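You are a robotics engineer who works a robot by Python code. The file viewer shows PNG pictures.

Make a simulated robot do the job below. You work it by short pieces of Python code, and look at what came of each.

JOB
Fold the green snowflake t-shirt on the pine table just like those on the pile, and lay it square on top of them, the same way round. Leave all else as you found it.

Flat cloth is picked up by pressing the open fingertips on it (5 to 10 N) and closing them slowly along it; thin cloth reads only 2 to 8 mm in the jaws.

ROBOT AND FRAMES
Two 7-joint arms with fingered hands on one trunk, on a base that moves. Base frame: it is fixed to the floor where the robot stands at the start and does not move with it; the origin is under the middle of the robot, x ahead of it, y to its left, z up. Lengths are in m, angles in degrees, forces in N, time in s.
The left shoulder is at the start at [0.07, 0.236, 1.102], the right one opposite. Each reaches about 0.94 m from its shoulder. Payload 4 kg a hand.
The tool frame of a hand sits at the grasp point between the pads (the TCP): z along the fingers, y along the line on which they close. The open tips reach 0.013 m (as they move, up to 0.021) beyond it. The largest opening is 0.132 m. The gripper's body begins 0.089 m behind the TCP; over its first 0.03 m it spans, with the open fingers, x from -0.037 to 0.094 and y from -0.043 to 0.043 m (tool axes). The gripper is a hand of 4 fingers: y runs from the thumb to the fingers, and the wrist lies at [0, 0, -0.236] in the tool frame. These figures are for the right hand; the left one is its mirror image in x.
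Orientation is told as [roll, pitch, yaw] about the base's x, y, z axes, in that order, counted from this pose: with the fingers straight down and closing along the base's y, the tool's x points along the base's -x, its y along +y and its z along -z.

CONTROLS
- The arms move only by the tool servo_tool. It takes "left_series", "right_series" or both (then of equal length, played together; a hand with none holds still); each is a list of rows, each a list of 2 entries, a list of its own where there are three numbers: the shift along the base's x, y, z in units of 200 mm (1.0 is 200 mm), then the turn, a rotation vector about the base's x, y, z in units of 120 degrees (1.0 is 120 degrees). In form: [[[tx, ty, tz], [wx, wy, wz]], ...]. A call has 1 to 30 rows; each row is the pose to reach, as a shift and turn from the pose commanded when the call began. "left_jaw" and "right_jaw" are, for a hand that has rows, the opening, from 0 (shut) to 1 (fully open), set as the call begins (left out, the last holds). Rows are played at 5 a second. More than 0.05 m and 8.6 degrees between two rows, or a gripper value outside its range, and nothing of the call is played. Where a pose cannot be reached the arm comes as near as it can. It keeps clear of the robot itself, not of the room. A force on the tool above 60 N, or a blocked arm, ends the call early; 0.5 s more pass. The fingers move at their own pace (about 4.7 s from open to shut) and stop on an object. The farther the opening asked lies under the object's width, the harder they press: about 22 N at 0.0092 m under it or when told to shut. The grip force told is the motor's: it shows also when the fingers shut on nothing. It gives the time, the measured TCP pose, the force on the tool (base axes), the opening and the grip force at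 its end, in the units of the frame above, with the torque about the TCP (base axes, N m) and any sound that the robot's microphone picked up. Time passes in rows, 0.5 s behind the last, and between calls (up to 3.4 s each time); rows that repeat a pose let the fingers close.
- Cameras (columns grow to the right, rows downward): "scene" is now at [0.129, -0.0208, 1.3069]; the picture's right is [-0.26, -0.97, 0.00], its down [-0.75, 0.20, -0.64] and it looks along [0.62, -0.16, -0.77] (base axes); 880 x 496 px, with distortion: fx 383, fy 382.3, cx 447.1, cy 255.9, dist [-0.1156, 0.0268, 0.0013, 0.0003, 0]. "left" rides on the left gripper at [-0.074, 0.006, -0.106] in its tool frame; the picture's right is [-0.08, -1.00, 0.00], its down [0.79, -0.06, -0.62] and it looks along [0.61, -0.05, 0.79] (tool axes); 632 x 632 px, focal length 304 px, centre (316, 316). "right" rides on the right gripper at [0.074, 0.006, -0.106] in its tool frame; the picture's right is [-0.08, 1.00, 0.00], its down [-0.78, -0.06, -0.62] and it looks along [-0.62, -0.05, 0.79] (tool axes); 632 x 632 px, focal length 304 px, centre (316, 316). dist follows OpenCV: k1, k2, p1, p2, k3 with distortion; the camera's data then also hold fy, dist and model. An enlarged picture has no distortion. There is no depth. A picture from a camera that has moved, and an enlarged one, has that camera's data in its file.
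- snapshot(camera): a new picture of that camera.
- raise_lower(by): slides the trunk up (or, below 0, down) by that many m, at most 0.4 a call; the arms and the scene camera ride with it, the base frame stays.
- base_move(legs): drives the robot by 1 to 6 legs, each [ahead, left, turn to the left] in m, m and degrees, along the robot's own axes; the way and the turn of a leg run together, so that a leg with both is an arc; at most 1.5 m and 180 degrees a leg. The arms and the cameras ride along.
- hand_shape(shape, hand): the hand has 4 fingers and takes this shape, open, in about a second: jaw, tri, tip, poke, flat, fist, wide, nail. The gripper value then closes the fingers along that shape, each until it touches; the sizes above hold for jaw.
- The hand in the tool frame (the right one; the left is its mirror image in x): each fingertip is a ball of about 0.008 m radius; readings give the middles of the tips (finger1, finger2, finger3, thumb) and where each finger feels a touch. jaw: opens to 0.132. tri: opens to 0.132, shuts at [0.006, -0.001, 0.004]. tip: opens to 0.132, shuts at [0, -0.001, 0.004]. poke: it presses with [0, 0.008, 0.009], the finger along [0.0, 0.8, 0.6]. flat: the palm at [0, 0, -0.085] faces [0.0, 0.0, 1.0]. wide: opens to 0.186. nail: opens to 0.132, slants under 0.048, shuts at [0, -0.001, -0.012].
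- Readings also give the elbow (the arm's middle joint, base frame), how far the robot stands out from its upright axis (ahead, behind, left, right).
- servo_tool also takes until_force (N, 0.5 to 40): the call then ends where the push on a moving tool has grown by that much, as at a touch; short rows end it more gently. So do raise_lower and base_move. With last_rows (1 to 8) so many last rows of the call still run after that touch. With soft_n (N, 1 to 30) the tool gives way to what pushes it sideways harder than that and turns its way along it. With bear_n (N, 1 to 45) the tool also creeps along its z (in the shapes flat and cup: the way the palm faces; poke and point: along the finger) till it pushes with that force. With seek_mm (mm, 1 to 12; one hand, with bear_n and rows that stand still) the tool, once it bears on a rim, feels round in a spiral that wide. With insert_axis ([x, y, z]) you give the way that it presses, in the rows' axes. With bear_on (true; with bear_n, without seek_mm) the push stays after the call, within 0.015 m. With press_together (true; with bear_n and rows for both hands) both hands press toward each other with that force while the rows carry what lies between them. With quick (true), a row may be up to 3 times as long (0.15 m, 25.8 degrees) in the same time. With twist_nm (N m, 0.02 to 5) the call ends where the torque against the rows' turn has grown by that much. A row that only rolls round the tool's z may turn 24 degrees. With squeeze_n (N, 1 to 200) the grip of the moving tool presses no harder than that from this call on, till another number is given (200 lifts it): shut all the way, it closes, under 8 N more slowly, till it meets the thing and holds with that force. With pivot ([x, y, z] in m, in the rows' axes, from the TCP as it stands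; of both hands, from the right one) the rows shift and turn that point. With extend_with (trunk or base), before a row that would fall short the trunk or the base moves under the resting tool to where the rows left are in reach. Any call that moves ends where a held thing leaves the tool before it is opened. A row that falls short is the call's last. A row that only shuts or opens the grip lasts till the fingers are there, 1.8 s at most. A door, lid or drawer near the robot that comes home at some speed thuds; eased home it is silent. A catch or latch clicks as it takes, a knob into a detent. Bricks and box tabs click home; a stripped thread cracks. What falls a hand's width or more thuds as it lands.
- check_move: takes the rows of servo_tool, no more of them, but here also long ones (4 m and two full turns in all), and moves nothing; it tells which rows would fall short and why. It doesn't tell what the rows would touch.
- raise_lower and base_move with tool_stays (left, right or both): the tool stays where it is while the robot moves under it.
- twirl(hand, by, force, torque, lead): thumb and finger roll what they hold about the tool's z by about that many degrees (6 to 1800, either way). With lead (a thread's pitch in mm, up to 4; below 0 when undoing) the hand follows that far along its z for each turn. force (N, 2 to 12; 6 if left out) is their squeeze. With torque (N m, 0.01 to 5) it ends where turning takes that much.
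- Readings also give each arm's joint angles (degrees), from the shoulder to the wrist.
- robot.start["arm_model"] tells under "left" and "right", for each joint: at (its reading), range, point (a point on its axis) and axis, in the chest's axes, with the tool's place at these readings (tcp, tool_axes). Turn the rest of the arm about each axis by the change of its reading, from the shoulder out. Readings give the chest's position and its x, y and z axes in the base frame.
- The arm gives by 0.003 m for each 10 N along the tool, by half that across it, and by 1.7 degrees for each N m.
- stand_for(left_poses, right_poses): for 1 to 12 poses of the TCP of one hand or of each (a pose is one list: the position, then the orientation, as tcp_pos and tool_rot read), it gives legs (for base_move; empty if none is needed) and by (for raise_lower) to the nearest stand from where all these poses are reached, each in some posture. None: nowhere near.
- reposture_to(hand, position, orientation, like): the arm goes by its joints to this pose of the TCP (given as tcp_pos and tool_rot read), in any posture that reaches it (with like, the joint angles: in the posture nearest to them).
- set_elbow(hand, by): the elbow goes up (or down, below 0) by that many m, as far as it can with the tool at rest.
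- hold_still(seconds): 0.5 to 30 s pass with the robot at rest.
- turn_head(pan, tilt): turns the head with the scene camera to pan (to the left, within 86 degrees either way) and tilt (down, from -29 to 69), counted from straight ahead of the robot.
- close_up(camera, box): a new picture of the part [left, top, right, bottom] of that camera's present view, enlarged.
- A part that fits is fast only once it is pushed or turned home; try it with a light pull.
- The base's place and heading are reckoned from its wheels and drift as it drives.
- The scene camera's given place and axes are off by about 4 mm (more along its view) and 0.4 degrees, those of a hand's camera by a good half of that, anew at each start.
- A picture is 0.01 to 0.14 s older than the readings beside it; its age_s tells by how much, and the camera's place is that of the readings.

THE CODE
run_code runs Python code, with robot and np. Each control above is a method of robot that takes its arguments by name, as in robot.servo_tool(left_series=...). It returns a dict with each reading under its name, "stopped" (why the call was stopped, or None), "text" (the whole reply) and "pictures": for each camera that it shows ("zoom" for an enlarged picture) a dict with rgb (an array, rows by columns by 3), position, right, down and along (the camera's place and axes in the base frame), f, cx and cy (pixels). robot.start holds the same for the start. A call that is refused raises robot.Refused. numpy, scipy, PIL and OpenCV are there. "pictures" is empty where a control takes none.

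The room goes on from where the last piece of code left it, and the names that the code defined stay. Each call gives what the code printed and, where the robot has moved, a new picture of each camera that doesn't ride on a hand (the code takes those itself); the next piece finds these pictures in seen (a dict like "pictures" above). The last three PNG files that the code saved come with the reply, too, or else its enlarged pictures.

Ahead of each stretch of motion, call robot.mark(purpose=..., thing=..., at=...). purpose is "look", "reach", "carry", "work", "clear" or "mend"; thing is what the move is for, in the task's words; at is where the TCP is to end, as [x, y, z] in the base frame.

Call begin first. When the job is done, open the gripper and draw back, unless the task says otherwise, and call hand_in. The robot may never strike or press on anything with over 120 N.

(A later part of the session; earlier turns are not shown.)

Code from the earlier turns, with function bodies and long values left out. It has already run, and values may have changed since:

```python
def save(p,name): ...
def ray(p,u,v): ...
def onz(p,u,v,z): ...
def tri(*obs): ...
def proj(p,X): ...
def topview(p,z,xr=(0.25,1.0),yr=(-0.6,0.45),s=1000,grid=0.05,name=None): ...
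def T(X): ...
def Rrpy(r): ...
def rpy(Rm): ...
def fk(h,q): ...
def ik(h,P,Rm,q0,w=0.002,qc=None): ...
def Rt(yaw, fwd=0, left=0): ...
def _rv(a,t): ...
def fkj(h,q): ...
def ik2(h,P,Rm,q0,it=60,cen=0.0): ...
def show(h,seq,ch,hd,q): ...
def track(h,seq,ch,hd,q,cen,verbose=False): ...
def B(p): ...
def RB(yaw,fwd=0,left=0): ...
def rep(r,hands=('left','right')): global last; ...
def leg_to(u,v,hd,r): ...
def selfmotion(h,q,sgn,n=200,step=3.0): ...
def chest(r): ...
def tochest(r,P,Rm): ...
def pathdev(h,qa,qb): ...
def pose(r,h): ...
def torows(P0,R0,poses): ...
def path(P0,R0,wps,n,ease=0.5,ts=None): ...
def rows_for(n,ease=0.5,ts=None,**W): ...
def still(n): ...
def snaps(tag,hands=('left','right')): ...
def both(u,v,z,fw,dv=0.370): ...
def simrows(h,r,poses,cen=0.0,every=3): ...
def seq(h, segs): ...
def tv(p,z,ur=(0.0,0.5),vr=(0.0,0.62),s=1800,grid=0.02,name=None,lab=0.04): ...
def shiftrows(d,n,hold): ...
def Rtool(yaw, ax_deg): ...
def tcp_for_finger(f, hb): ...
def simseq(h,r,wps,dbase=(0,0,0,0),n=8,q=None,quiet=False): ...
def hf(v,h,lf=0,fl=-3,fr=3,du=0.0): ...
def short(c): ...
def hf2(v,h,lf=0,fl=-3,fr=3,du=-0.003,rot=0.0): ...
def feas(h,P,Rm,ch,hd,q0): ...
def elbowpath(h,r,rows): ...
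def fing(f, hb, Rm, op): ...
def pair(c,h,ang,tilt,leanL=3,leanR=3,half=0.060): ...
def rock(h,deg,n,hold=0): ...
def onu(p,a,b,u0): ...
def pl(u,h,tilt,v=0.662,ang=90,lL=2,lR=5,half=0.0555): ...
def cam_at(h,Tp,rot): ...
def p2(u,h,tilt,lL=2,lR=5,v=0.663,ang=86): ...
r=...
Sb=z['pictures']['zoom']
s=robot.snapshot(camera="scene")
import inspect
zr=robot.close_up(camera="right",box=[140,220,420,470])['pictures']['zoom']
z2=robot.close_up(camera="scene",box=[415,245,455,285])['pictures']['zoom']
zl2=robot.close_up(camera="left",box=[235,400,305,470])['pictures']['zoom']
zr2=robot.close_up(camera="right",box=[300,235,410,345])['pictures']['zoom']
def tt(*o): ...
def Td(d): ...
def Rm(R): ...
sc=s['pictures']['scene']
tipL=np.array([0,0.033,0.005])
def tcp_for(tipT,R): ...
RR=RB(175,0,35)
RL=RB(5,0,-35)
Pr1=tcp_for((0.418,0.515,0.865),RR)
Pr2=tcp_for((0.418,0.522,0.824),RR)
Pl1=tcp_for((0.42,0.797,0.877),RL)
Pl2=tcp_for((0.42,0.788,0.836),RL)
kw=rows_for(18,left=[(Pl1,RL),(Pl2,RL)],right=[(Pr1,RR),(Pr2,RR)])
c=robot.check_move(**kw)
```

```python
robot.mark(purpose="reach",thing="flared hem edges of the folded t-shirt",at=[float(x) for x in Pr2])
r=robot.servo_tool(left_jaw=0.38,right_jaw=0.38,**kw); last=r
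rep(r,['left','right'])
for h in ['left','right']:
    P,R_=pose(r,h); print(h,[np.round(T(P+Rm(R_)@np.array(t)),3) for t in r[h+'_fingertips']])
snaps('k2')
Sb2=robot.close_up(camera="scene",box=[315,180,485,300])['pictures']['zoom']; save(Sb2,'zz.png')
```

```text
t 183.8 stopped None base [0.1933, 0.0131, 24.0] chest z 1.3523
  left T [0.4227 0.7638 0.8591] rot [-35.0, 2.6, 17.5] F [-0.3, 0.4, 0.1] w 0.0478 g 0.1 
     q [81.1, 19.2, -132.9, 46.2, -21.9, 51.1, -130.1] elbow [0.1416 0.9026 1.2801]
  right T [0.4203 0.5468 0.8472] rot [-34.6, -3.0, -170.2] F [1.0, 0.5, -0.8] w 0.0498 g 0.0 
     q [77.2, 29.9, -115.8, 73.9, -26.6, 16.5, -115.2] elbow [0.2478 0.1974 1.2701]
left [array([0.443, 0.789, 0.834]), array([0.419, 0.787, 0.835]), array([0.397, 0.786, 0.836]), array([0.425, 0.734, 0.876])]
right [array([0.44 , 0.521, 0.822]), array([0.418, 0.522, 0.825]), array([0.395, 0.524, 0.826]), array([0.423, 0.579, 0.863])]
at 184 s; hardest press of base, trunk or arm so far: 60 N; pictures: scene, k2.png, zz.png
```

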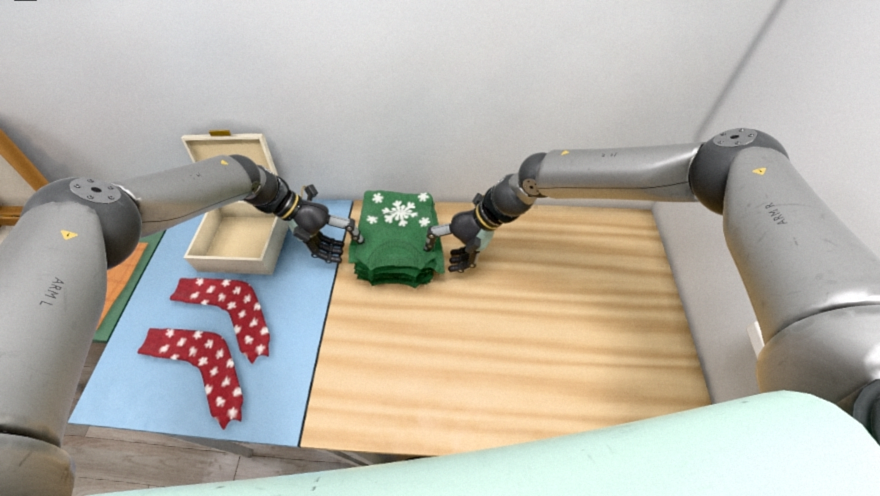

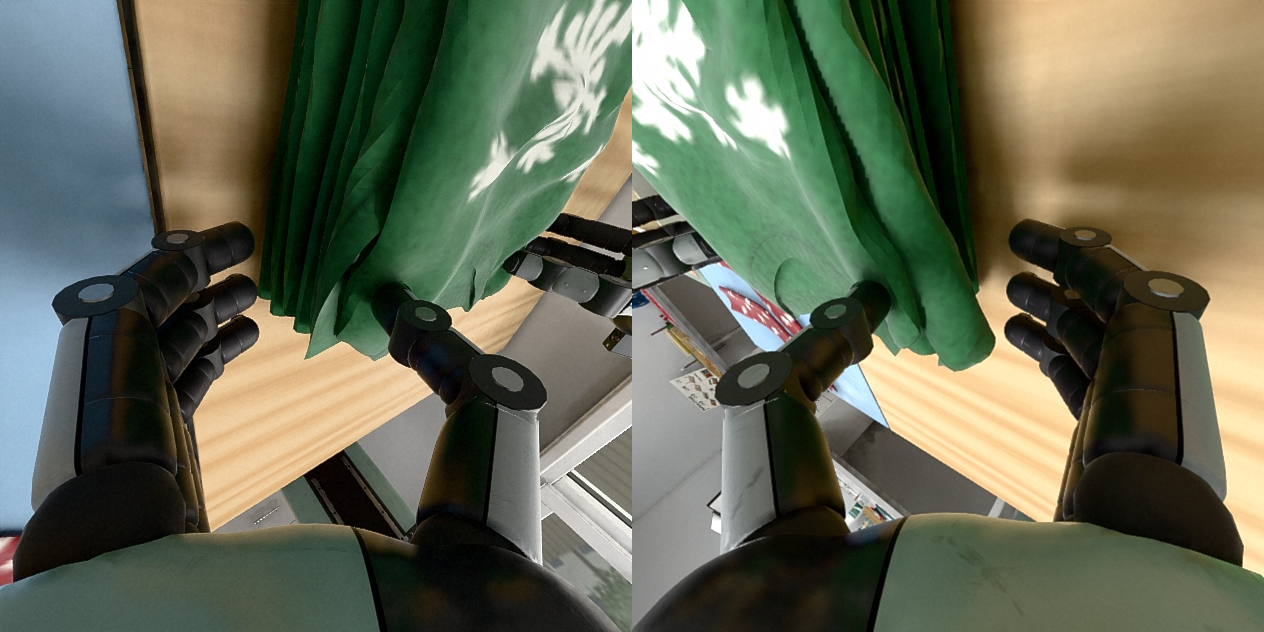

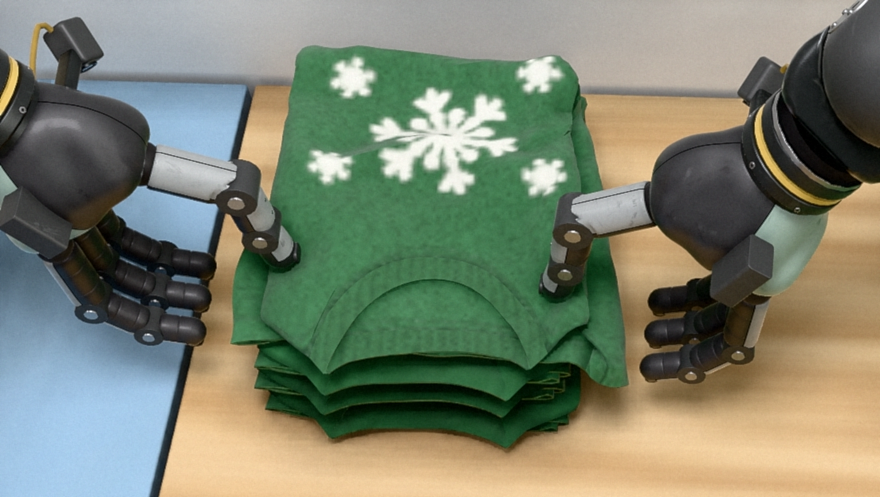

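```python
from PIL import Image, ImageDraw
zl=robot.close_up(camera="left",box=[200,170,460,430])['pictures']['zoom']
zr=robot.close_up(camera="right",box=[180,170,440,430])['pictures']['zoom']
def drawgrid(p,u,vs,zs,name,tips=None):
    im=Image.fromarray(p['rgb']).resize((1000,1000)); d=ImageDraw.Draw(im); k=1000/p['rgb'].shape[0]
    for v in vs:
        a=[float(x)*k for x in proj(p,B((u,v,zs[0])))]; b=[float(x)*k for x in proj(p,B((u,v,zs[-1])))]
        d.line(a+b,fill=(255,255,0)); d.text(a,'%.2f'%v,fill=(255,255,0))
    for z_ in zs:
        a=[float(x)*k for x in proj(p,B((u,vs[0],z_)))]; b=[float(x)*k for x in proj(p,B((u,vs[-1],z_)))]
        d.line(a+b,fill=(255,0,0)); d.text(a,'%.2f'%z_,fill=(255,255,255))
    im.save(name)
drawgrid(zl,0.385,np.arange(0.79,0.715,-0.01),np.arange(0.78,0.875,0.01),'gl.png')
drawgrid(zr,0.38,np.arange(0.52,0.605,0.01),np.arange(0.78,0.875,0.01),'gr.png')
im=Image.fromarray(Sb2['rgb']); d=ImageDraw.Draw(im)
for h in ['left','right']:
    P,R_=pose(r,h)
    for t in r[h+'_fingertips']:
        x,y=[float(a) for a in proj(Sb2,P+Rm(R_)@np.array(t))]; d.ellipse([x-3,y-3,x+3,y+3],fill=(255,0,0))
im.save('zz.png')
```

```text
at 184 s; hardest press of base, trunk or arm so far: 60 N; pictures: gl.png, gr.png, zz.png
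```

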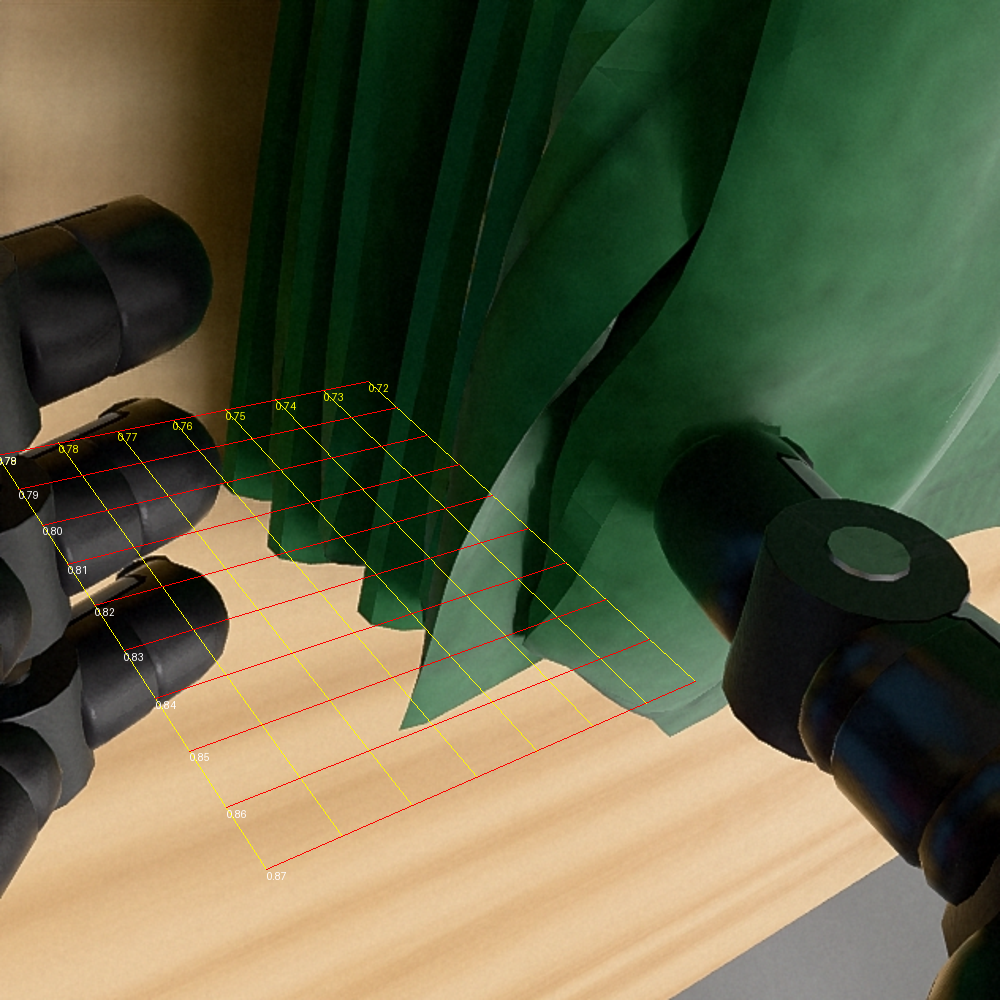

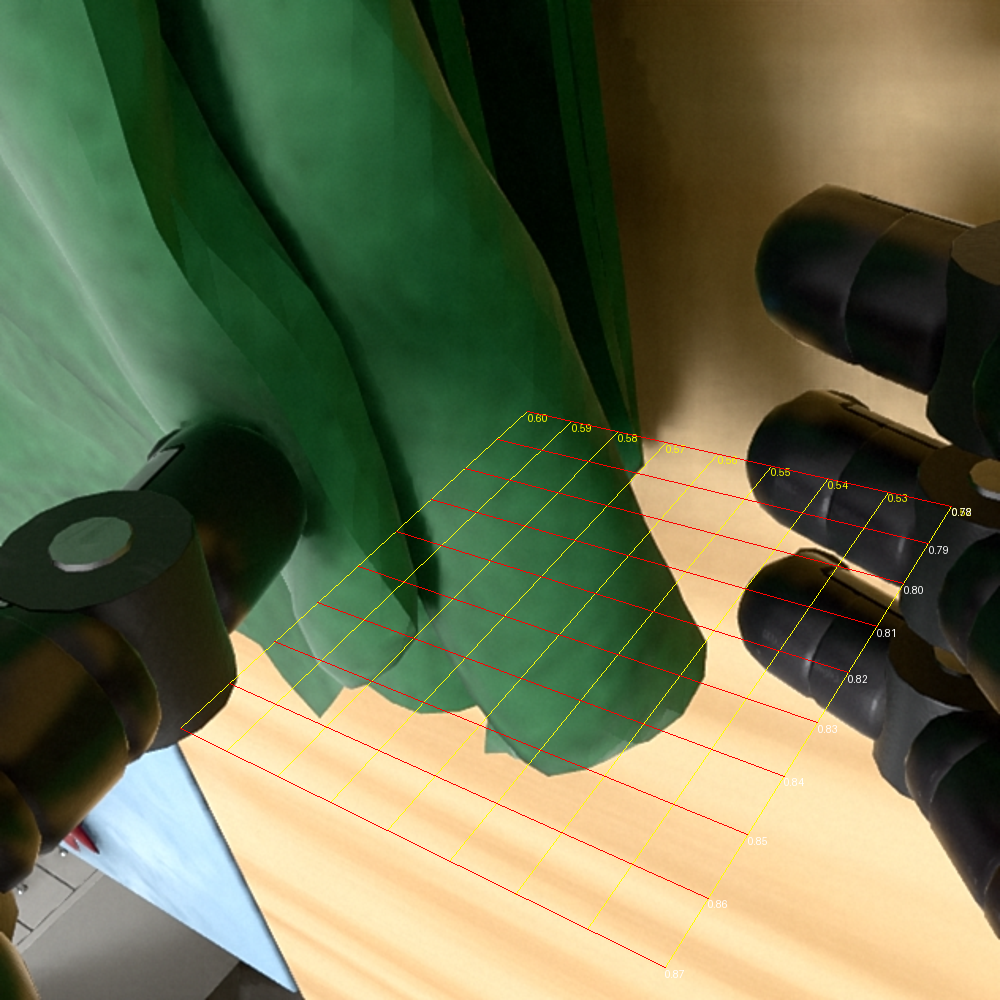

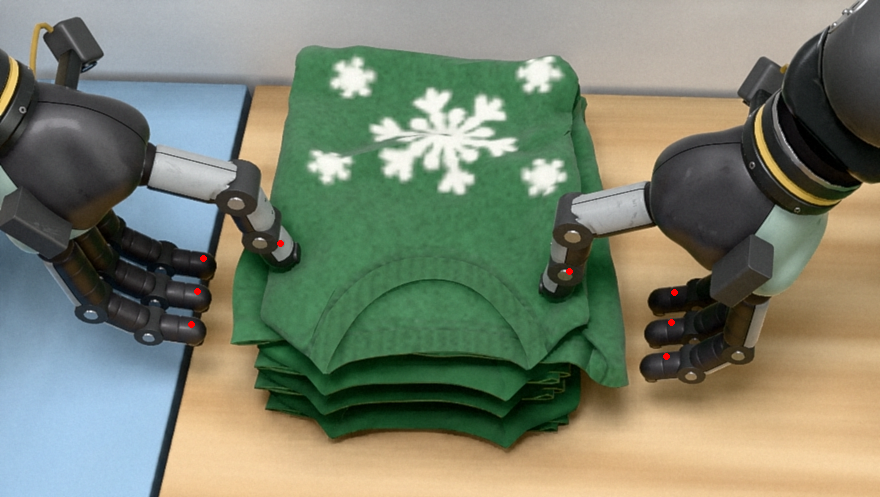

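```python
RR2=RB(175,0,45); RR15=RB(175,0,40)
wr=[(tcp_for((0.417,0.527,0.831),RR15),RR15),(tcp_for((0.416,0.553,0.836),RR2),RR2),(tcp_for((0.416,0.569,0.842),RR2),RR2)]
wl=[(tcp_for((0.42,0.786,0.849),RL),RL),(tcp_for((0.42,0.772,0.853),RL),RL),(tcp_for((0.42,0.758,0.855),RL),RL)]
kw=rows_for(12,left=wl,right=wr)
c=robot.check_move(**kw); print(c['text'][:200])
e,q=elbowpath('right',r,kw['right_series']); print(np.round(np.array(e)[::3],3))
for h in ['left','right']:
    print(h,np.round([Td(np.array(x[0])*0.2) for x in kw[h+'_series']],3).tolist())
```

```text
every row is in reach
left fingertips at the last pose, as now bent (base frame): [[0.753, 0.408, 0.854], [0.731, 0.401, 0.855], [0.709, 0.395, 0.856], [0.749, 0.351, 0.895]]
right fingertips at the l
[[0.249 0.196 1.269]
 [0.244 0.184 1.264]
 [0.242 0.183 1.257]
 [0.243 0.189 1.252]]
left [[0.0, -0.0, 0.003], [0.0, -0.0, 0.006], [0.0, -0.001, 0.009], [0.0, -0.002, 0.012], [0.0, -0.003, 0.014], [0.0, -0.008, 0.015], [0.0, -0.013, 0.016], [0.0, -0.018, 0.017], [0.0, -0.021, 0.018], [0.0, -0.025, 0.018], [0.0, -0.028, 0.019], [0.0, -0.03, 0.019]]
right [[-0.0, 0.0, 0.002], [-0.0, 0.0, 0.004], [-0.0, 0.001, 0.006], [-0.0, 0.002, 0.008], [-0.001, 0.004, 0.01], [-0.001, 0.008, 0.011], [-0.001, 0.014, 0.013], [-0.001, 0.02, 0.014], [-0.001, 0.026, 0.016], [-0.002, 0.032, 0.018], [-0.001, 0.037, 0.02], [-0.001, 0.042, 0.022]]
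at 184 s; hardest press of base, trunk or arm so far: 60 N; pictures: scene
```

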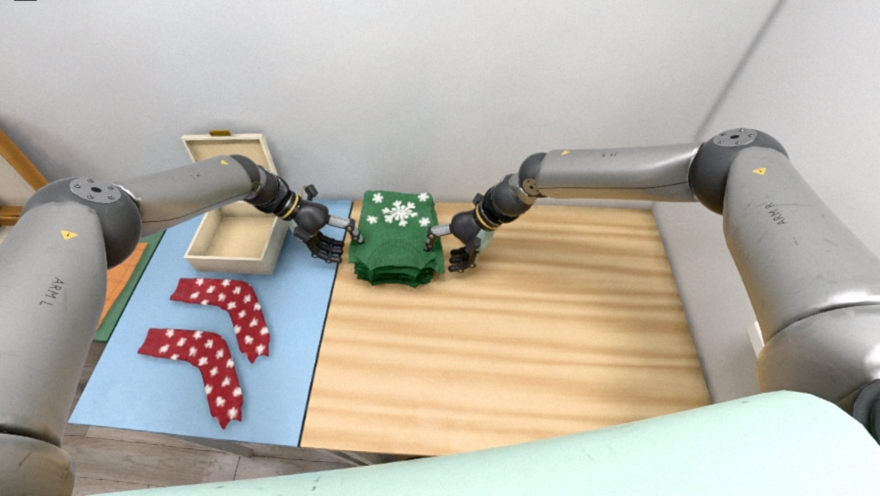

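```python
robot.mark(purpose="work",thing="tuck the hem edges of the folded t-shirt flush with the pile",at=[float(x) for x in wr[-1][0]])
r=robot.servo_tool(**kw); last=r
rep(r,['left','right'])
for h in ['left','right']:
    P,R_=pose(r,h); print(h,[np.round(T(P+Rm(R_)@np.array(t)),3) for t in r[h+'_fingertips']])
snaps('k3')
Sb2=robot.close_up(camera="scene",box=[315,180,485,300])['pictures']['zoom']; save(Sb2,'zz.png')
zr=robot.close_up(camera="right",box=[180,130,480,430])['pictures']['zoom']
drawgrid(zr,0.38,np.arange(0.52,0.605,0.01),np.arange(0.78,0.875,0.01),'gr.png')
```

```text
t 186.8 stopped None base [0.1933, 0.0131, 24.0] chest z 1.3523
  left T [0.4244 0.7372 0.8796] rot [-34.3, 2.9, 17.7] F [-1.3, 6.7, 3.6] w 0.0498 g 0.0 
     q [84.5, 19.1, -131.8, 51.9, -24.0, 47.7, -127.9] elbow [0.1456 0.9027 1.3001]
  right T [0.4188 0.5847 0.8676] rot [-44.2, -3.8, -170.2] F [2.2, -6.4, -2.1] w 0.0522 g 0.1 
     q [73.7, 30.7, -111.5, 73.9, -20.3, 19.4, -115.3] elbow [0.2426 0.1926 1.2539]
left [array([0.444, 0.763, 0.855]), array([0.421, 0.765, 0.853]), array([0.398, 0.759, 0.857]), array([0.427, 0.707, 0.896])]
right [array([0.439, 0.563, 0.838]), array([0.416, 0.562, 0.839]), array([0.392, 0.563, 0.839]), array([0.422, 0.613, 0.889])]
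at 188 s; hardest press of base, trunk or arm so far: 60 N; pictures: scene, k3.png, zz.png, gr.png
```

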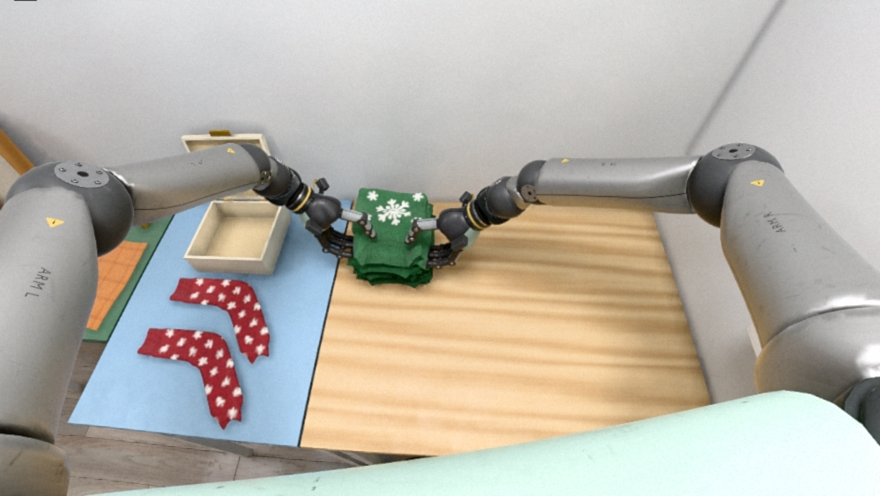

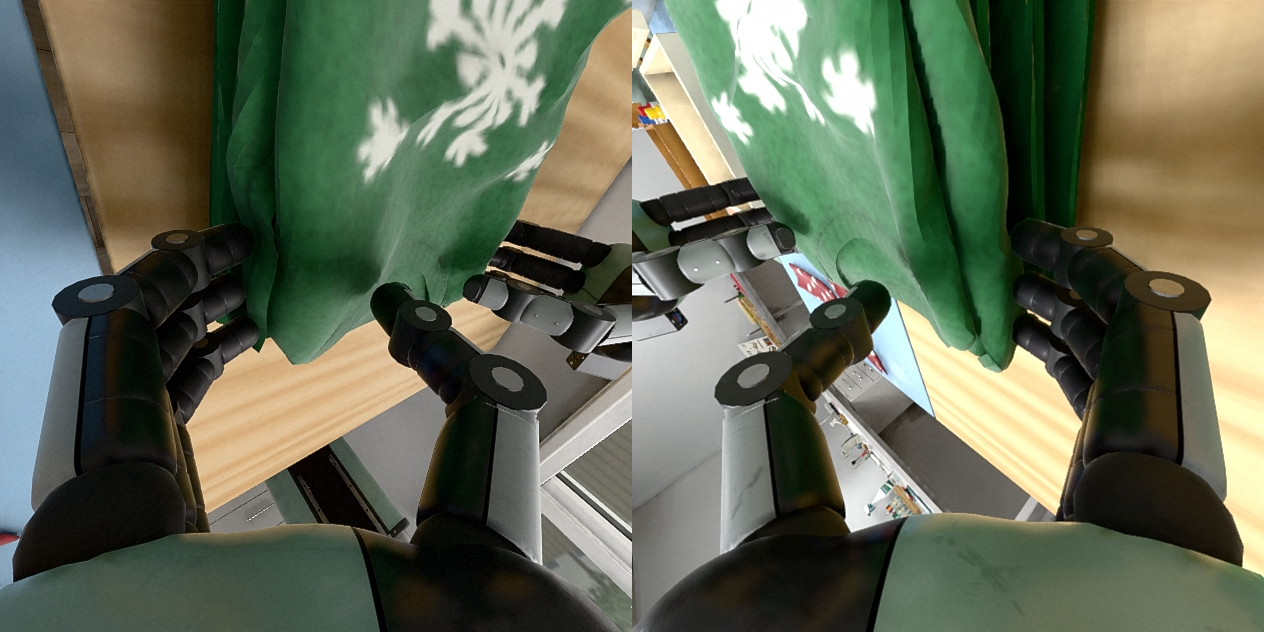

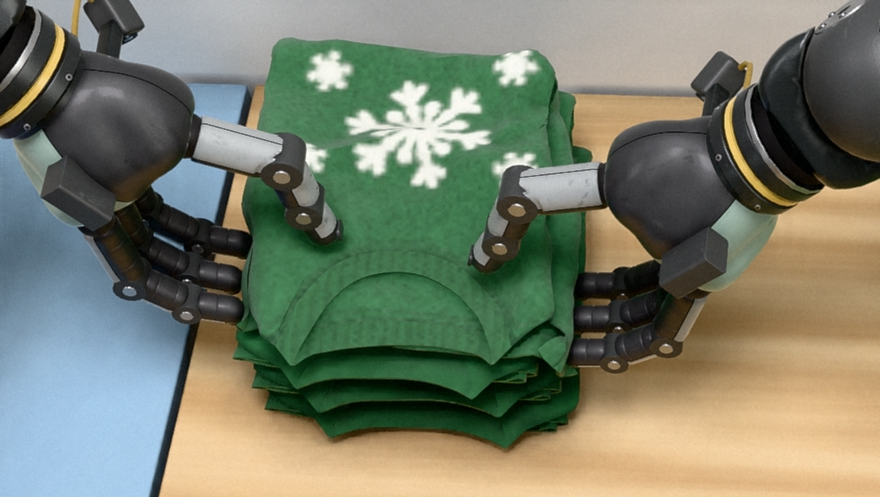

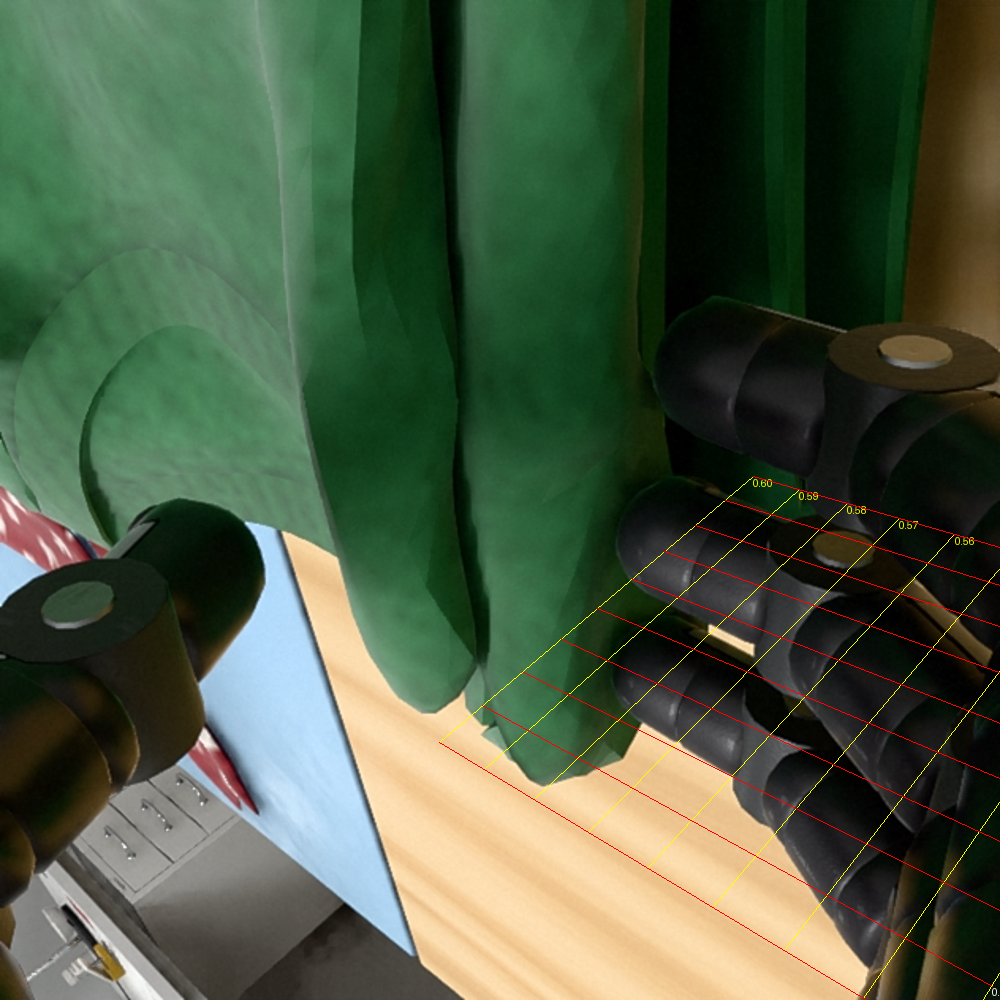

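```python
tv(Sb2,0.85,ur=(0.30,0.62),vr=(0.50,0.82),s=2500,name='tv1.png')
for nm,a,b,z0,z1 in [('top collar L',(329,374),(292,366),0.857,0.862),('top collar R',(535,368),(497,364),0.857,0.862),('3rd collar L',(325,394),(297,388),0.835,0.835),('3rd collar R',(505,400),(480,397),0.835,0.835),('2nd L',(332,414),(322,412),0.818,0.818),('2nd R',(505,415),(497,415),0.818,0.818),('flake far L',(353,76),(329,71),0.865,0.865),('flake far R',(540,73),(517,68),0.865,0.865),('big',(443,135),(416,130),0.86,0.865)]:
    print(nm,np.round(T(onz(Sb,*a,z0)),3),np.round(T(onz(Sb2,*b,z1)),3))
zl=robot.close_up(camera="left",box=[150,130,450,430])['pictures']['zoom']
drawgrid(zl,0.385,np.arange(0.79,0.715,-0.01),np.arange(0.78,0.895,0.01),'gl.png')
z3=robot.close_up(camera="scene",box=[340,225,450,295])['pictures']['zoom']; save(z3,'z3.png')
```

```text
top collar L [0.355 0.7   0.857] [0.357 0.719 0.862]
top collar R [0.364 0.593 0.857] [0.363 0.612 0.862]
3rd collar L [0.356 0.706 0.835] [0.36  0.721 0.835]
3rd collar R [0.357 0.609 0.835] [0.359 0.623 0.835]
2nd L [0.354 0.704 0.818] [0.355 0.71  0.818]
2nd R [0.357 0.611 0.818] [0.358 0.615 0.818]
flake far L [0.556 0.715 0.865] [0.56  0.73  0.865]
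flake far R [0.563 0.606 0.865] [0.568 0.619 0.865]
big [0.517 0.658 0.86 ] [0.517 0.673 0.865]
at 189 s; hardest press of base, trunk or arm so far: 60 N; pictures: tv1.png, gl.png, z3.png
```

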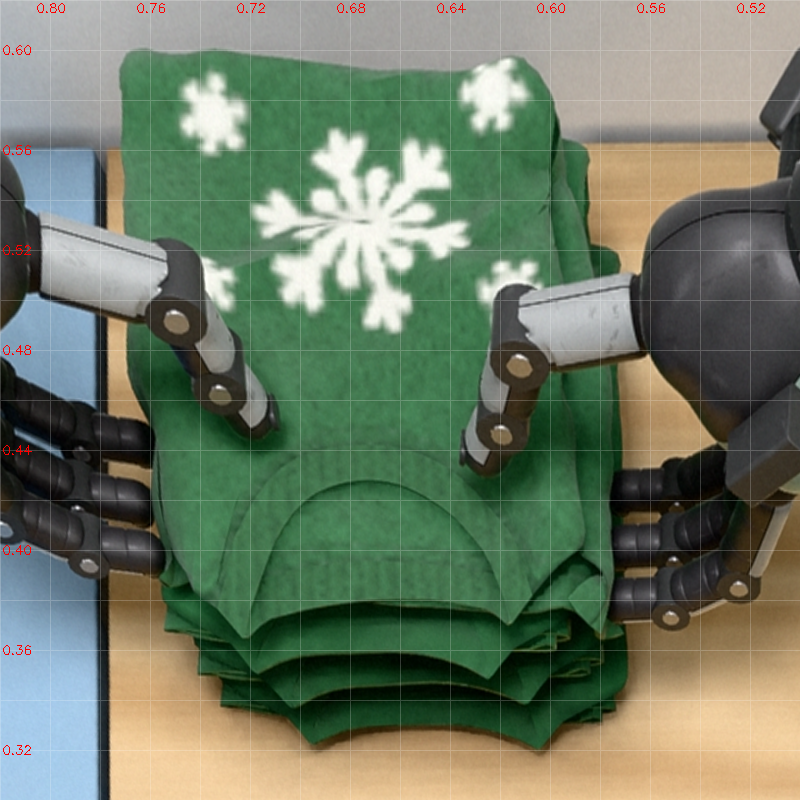

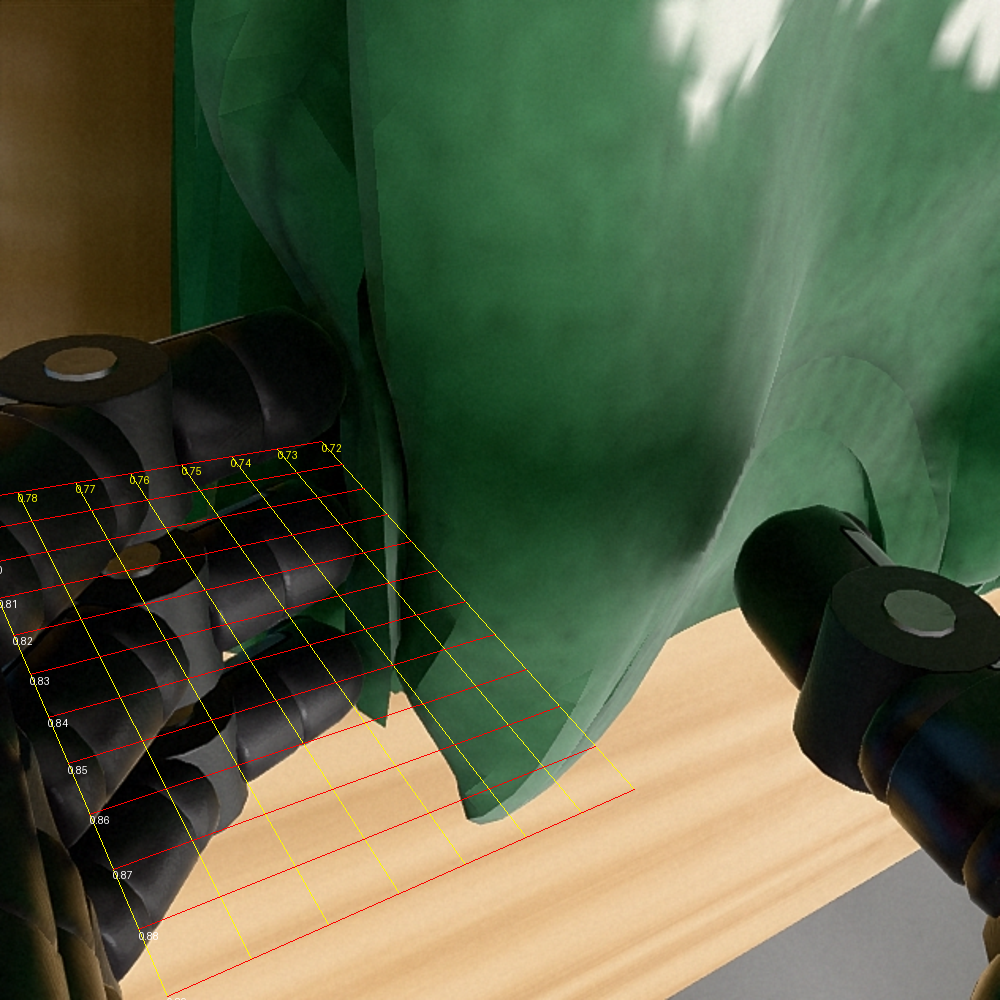

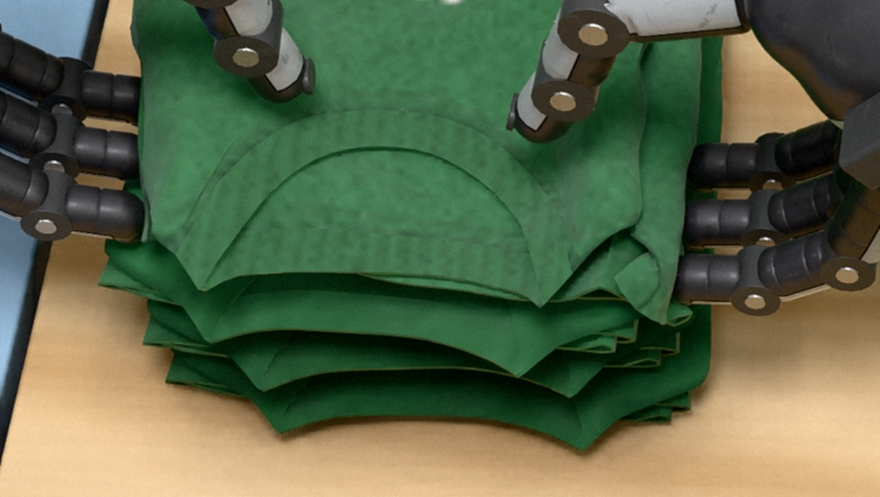

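```python
dv=B((0,-0.0165,-0.004))-B((0,0,0))
n=7
ss=[0.08,0.22,0.4,0.6,0.78,0.92,1.0]
rows=[[[float(x) for x in dv*s_/0.2],[0,0,0]] for s_ in ss]
P,_=pose(r,'right')
robot.mark(purpose="mend",thing="slide the folded t-shirt and the pile's top shirt back square",at=[float(x) for x in P+dv])
r=robot.servo_tool(left_series=rows,right_series=rows); last=r
rep(r,['left','right'])
snaps('k4')
Sb3=robot.close_up(camera="scene",box=[315,180,485,300])['pictures']['zoom']; save(Sb3,'zz.png')
tv(Sb3,0.85,ur=(0.30,0.62),vr=(0.50,0.82),s=2500,name='tv1.png')
```

```text
t 190.7 stopped None base [0.1933, 0.0131, 24.0] chest z 1.3523
  left T [0.4237 0.7179 0.8751] rot [-34.7, 2.9, 17.6] F [-0.1, 1.7, 3.4] w 0.0486 g 0.1 
     q [83.8, 18.2, -130.8, 52.7, -23.8, 46.0, -126.9] elbow [0.1473 0.8973 1.296 ]
  right T [0.4197 0.5719 0.8647] rot [-44.7, -3.7, -170.2] F [1.3, 1.2, -1.9] w 0.0498 g 0.1 
     q [73.3, 32.3, -111.7, 74.2, -19.5, 20.3, -116.4] elbow [0.2396 0.184  1.253 ]
at 191 s; hardest press of base, trunk or arm so far: 60 N; pictures: scene, k4.png, zz.png, tv1.png
```

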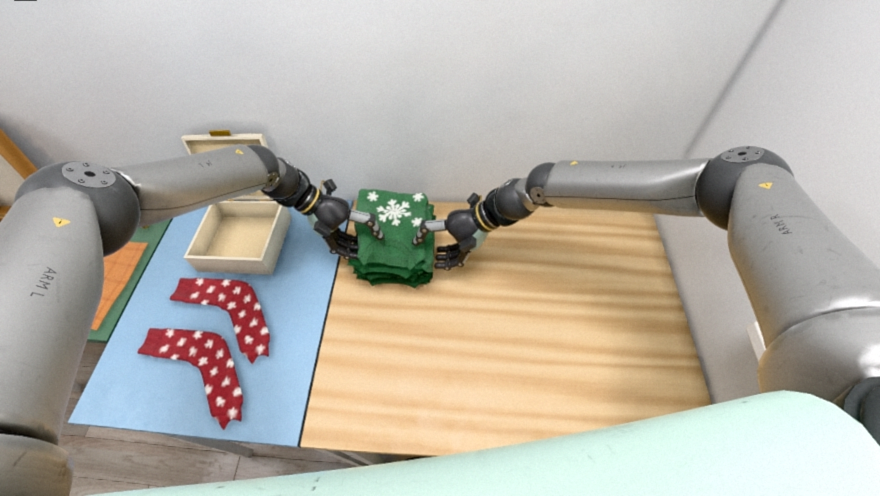

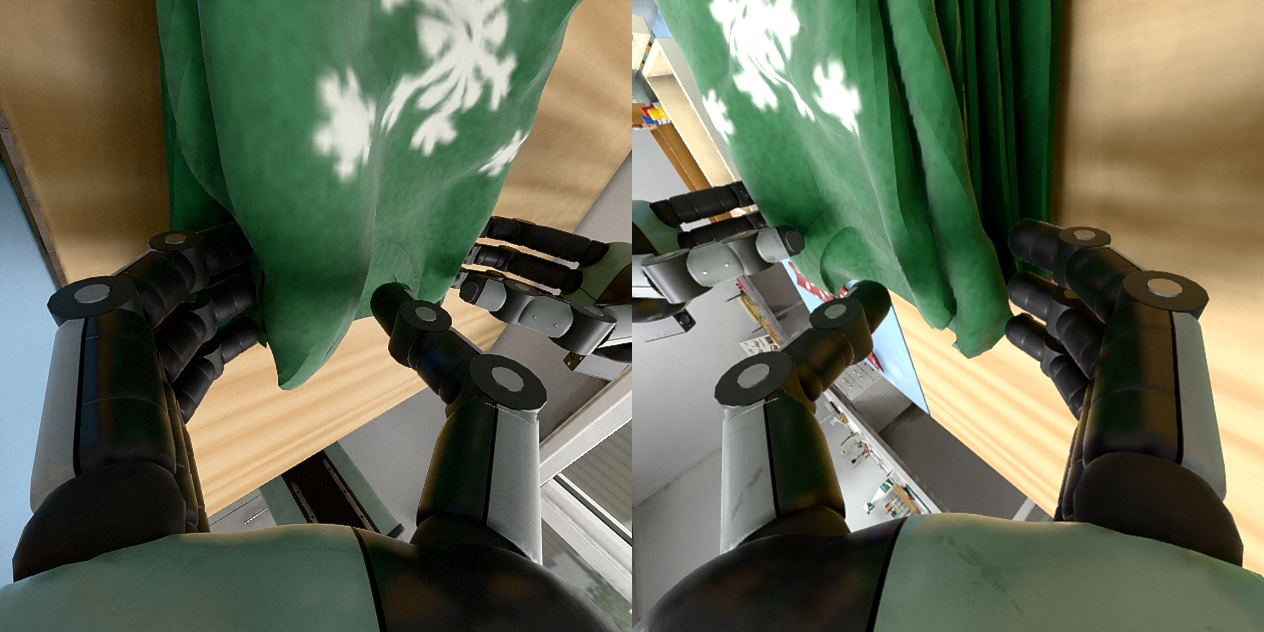

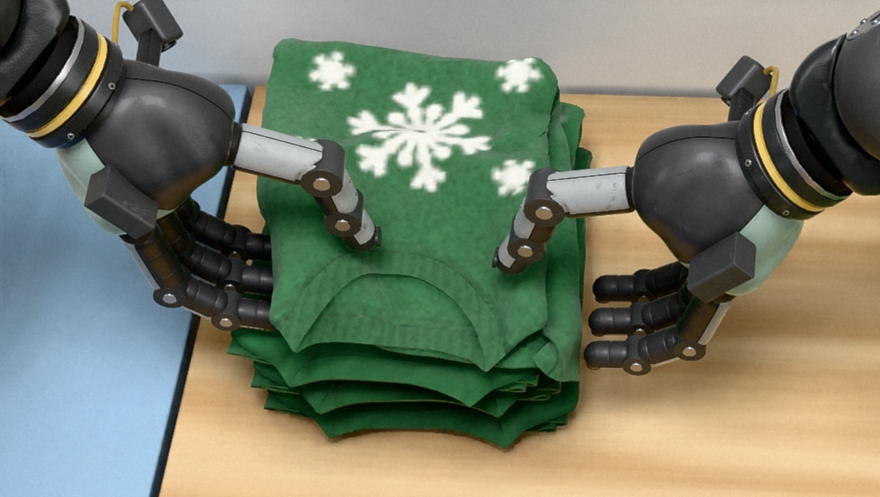

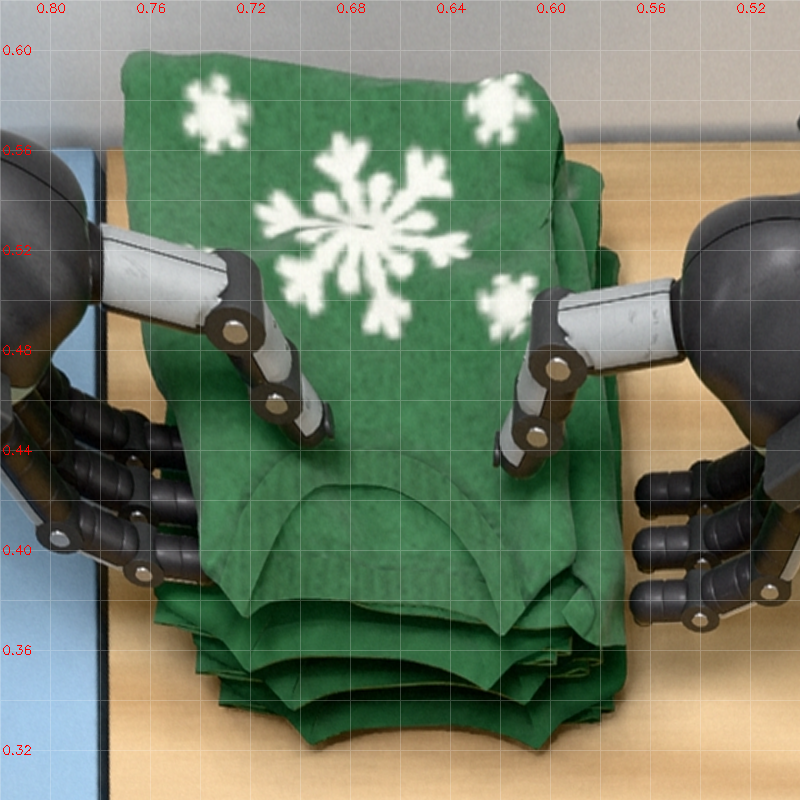

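```python
def drows(pts): return [[[float(x) for x in (B(p)-B((0,0,0)))/0.2],[0,0,0]] for p in pts]
pts=[(0,0.001,0.003),(0,0.005,0.005),(0.001,0.013,0.005),(0.003,0.023,0.005),(0.007,0.034,0.004),(0.012,0.044,0.002),(0.018,0.052,-0.001),(0.022,0.056,-0.003)]
P,_=pose(r,'left')
robot.mark(purpose="mend",thing="free the left edge of the folded t-shirt",at=[float(x) for x in P+B(pts[-1])-B((0,0,0))])
r=robot.servo_tool(left_series=drows(pts)); last=r
rep(r,['left','right'])
for h in ['left','right']:
    P,R_=pose(r,h); print(h,[np.round(T(P+Rm(R_)@np.array(t)),3) for t in r[h+'_fingertips']])
snaps('k5')
Sb4=robot.close_up(camera="scene",box=[315,180,485,300])['pictures']['zoom']; save(Sb4,'zz.png')
tv(Sb4,0.85,ur=(0.30,0.62),vr=(0.50,0.82),s=2500,name='tv1.png')
```

```text
t 193.3 stopped None base [0.1933, 0.0131, 24.0] chest z 1.3523
  left T [0.4455 0.7732 0.8712] rot [-34.9, 3.1, 17.6] F [-0.3, 0.5, 0.3] w 0.049 g 0.0 
     q [79.8, 14.8, -135.4, 35.5, -20.9, 58.9, -128.7] elbow [0.15   0.8783 1.2697]
  right T [0.4193 0.572  0.8644] rot [-44.7, -3.7, -170.2] F [1.5, 1.3, -1.9] w 0.0498 g 0.1 
     q [73.3, 32.4, -111.7, 74.3, -19.5, 20.2, -116.4] elbow [0.2393 0.1831 1.2531]
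left [array([0.466, 0.798, 0.847]), array([0.443, 0.798, 0.848]), array([0.419, 0.795, 0.848]), array([0.448, 0.743, 0.888])]
right [array([0.44 , 0.551, 0.835]), array([0.416, 0.553, 0.837]), array([0.394, 0.554, 0.838]), array([0.423, 0.601, 0.886])]
at 193 s; hardest press of base, trunk or arm so far: 60 N; pictures: scene, k5.png, zz.png, tv1.png
```

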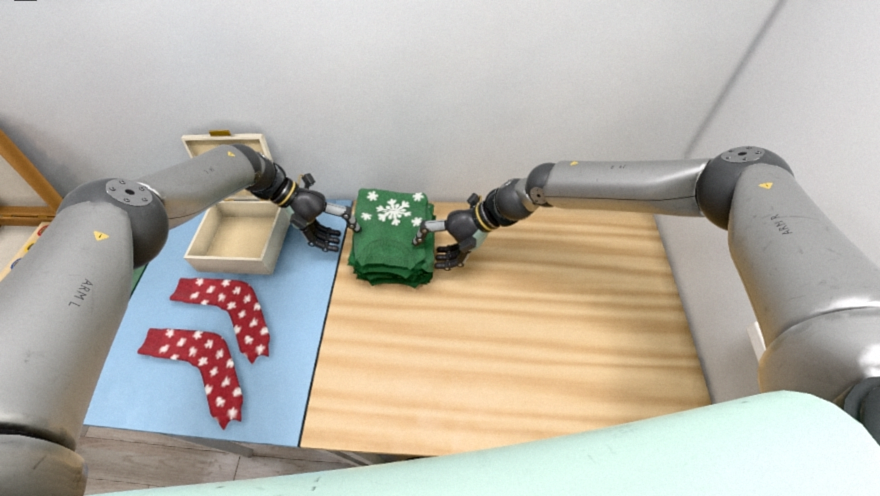

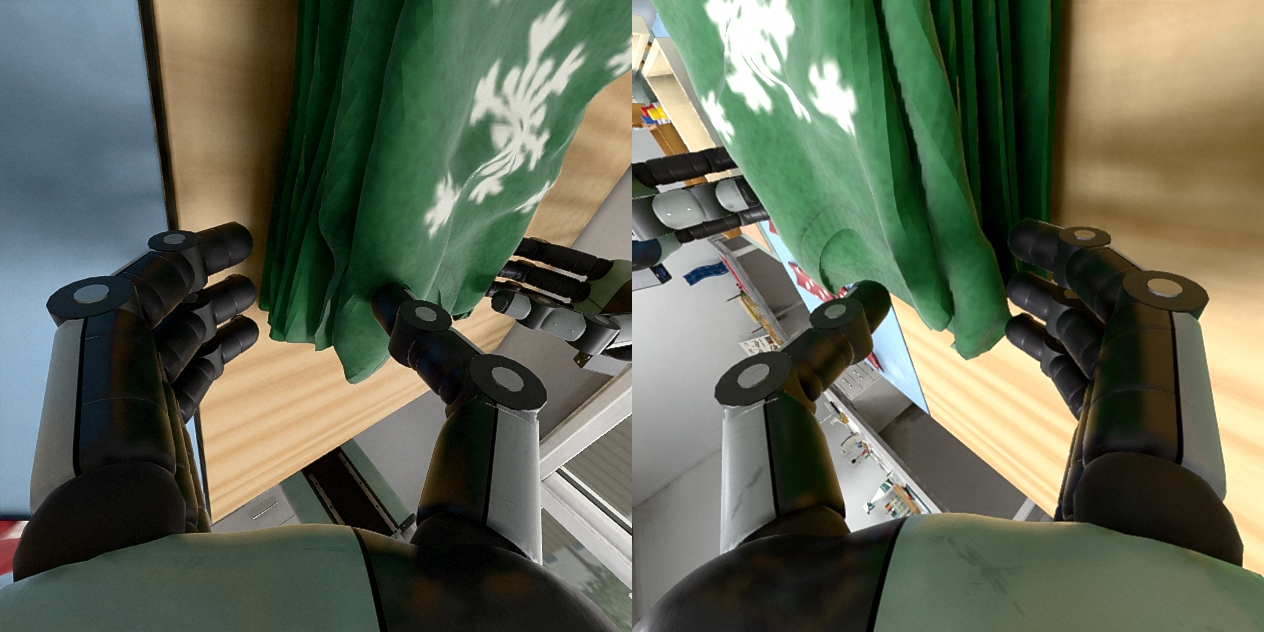

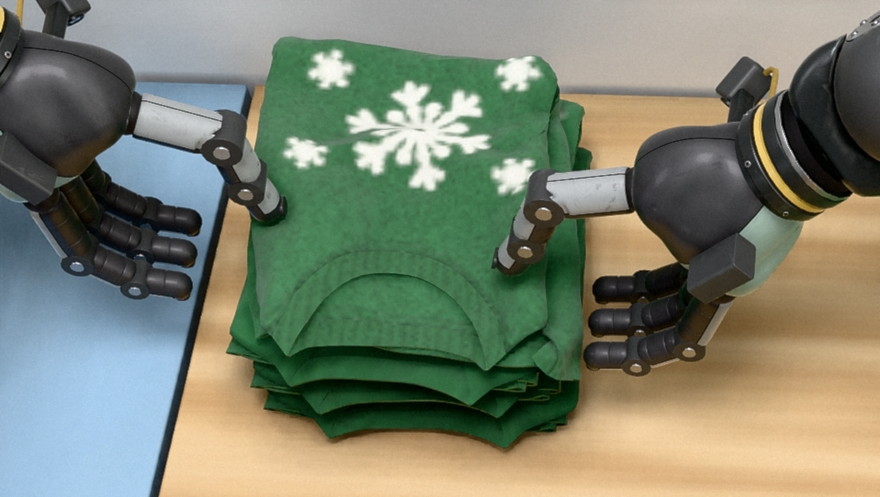

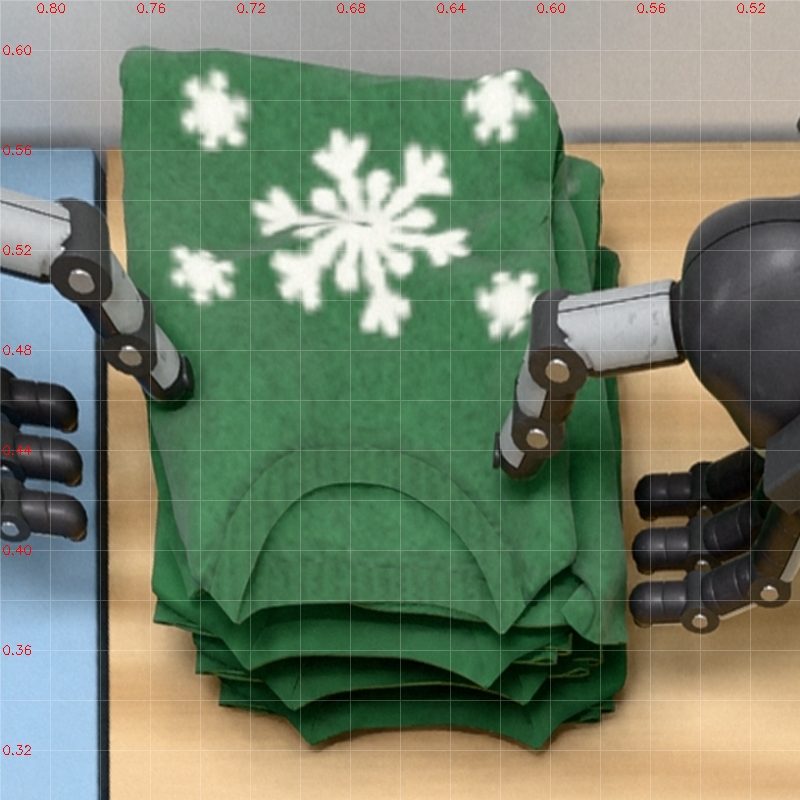

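```python
zl=robot.close_up(camera="left",box=[200,130,500,430])['pictures']['zoom']
drawgrid(zl,0.385,np.arange(0.80,0.715,-0.01),np.arange(0.78,0.905,0.01),'gl.png')
zl0=robot.close_up(camera="left",box=[200,0,600,400])['pictures']['zoom']
g=zl0['rgb'].astype(float)/255; Image.fromarray((255*g**0.6).astype('uint8')).resize((1000,1000)).save('gl0.png')
z3=robot.close_up(camera="scene",box=[340,225,420,290])['pictures']['zoom']; g=z3['rgb'].astype(float)/255; Image.fromarray((255*g**0.7).astype('uint8')).save('z3.png')
```

```text
at 193 s; hardest press of base, trunk or arm so far: 60 N; pictures: gl.png, gl0.png, z3.png
```

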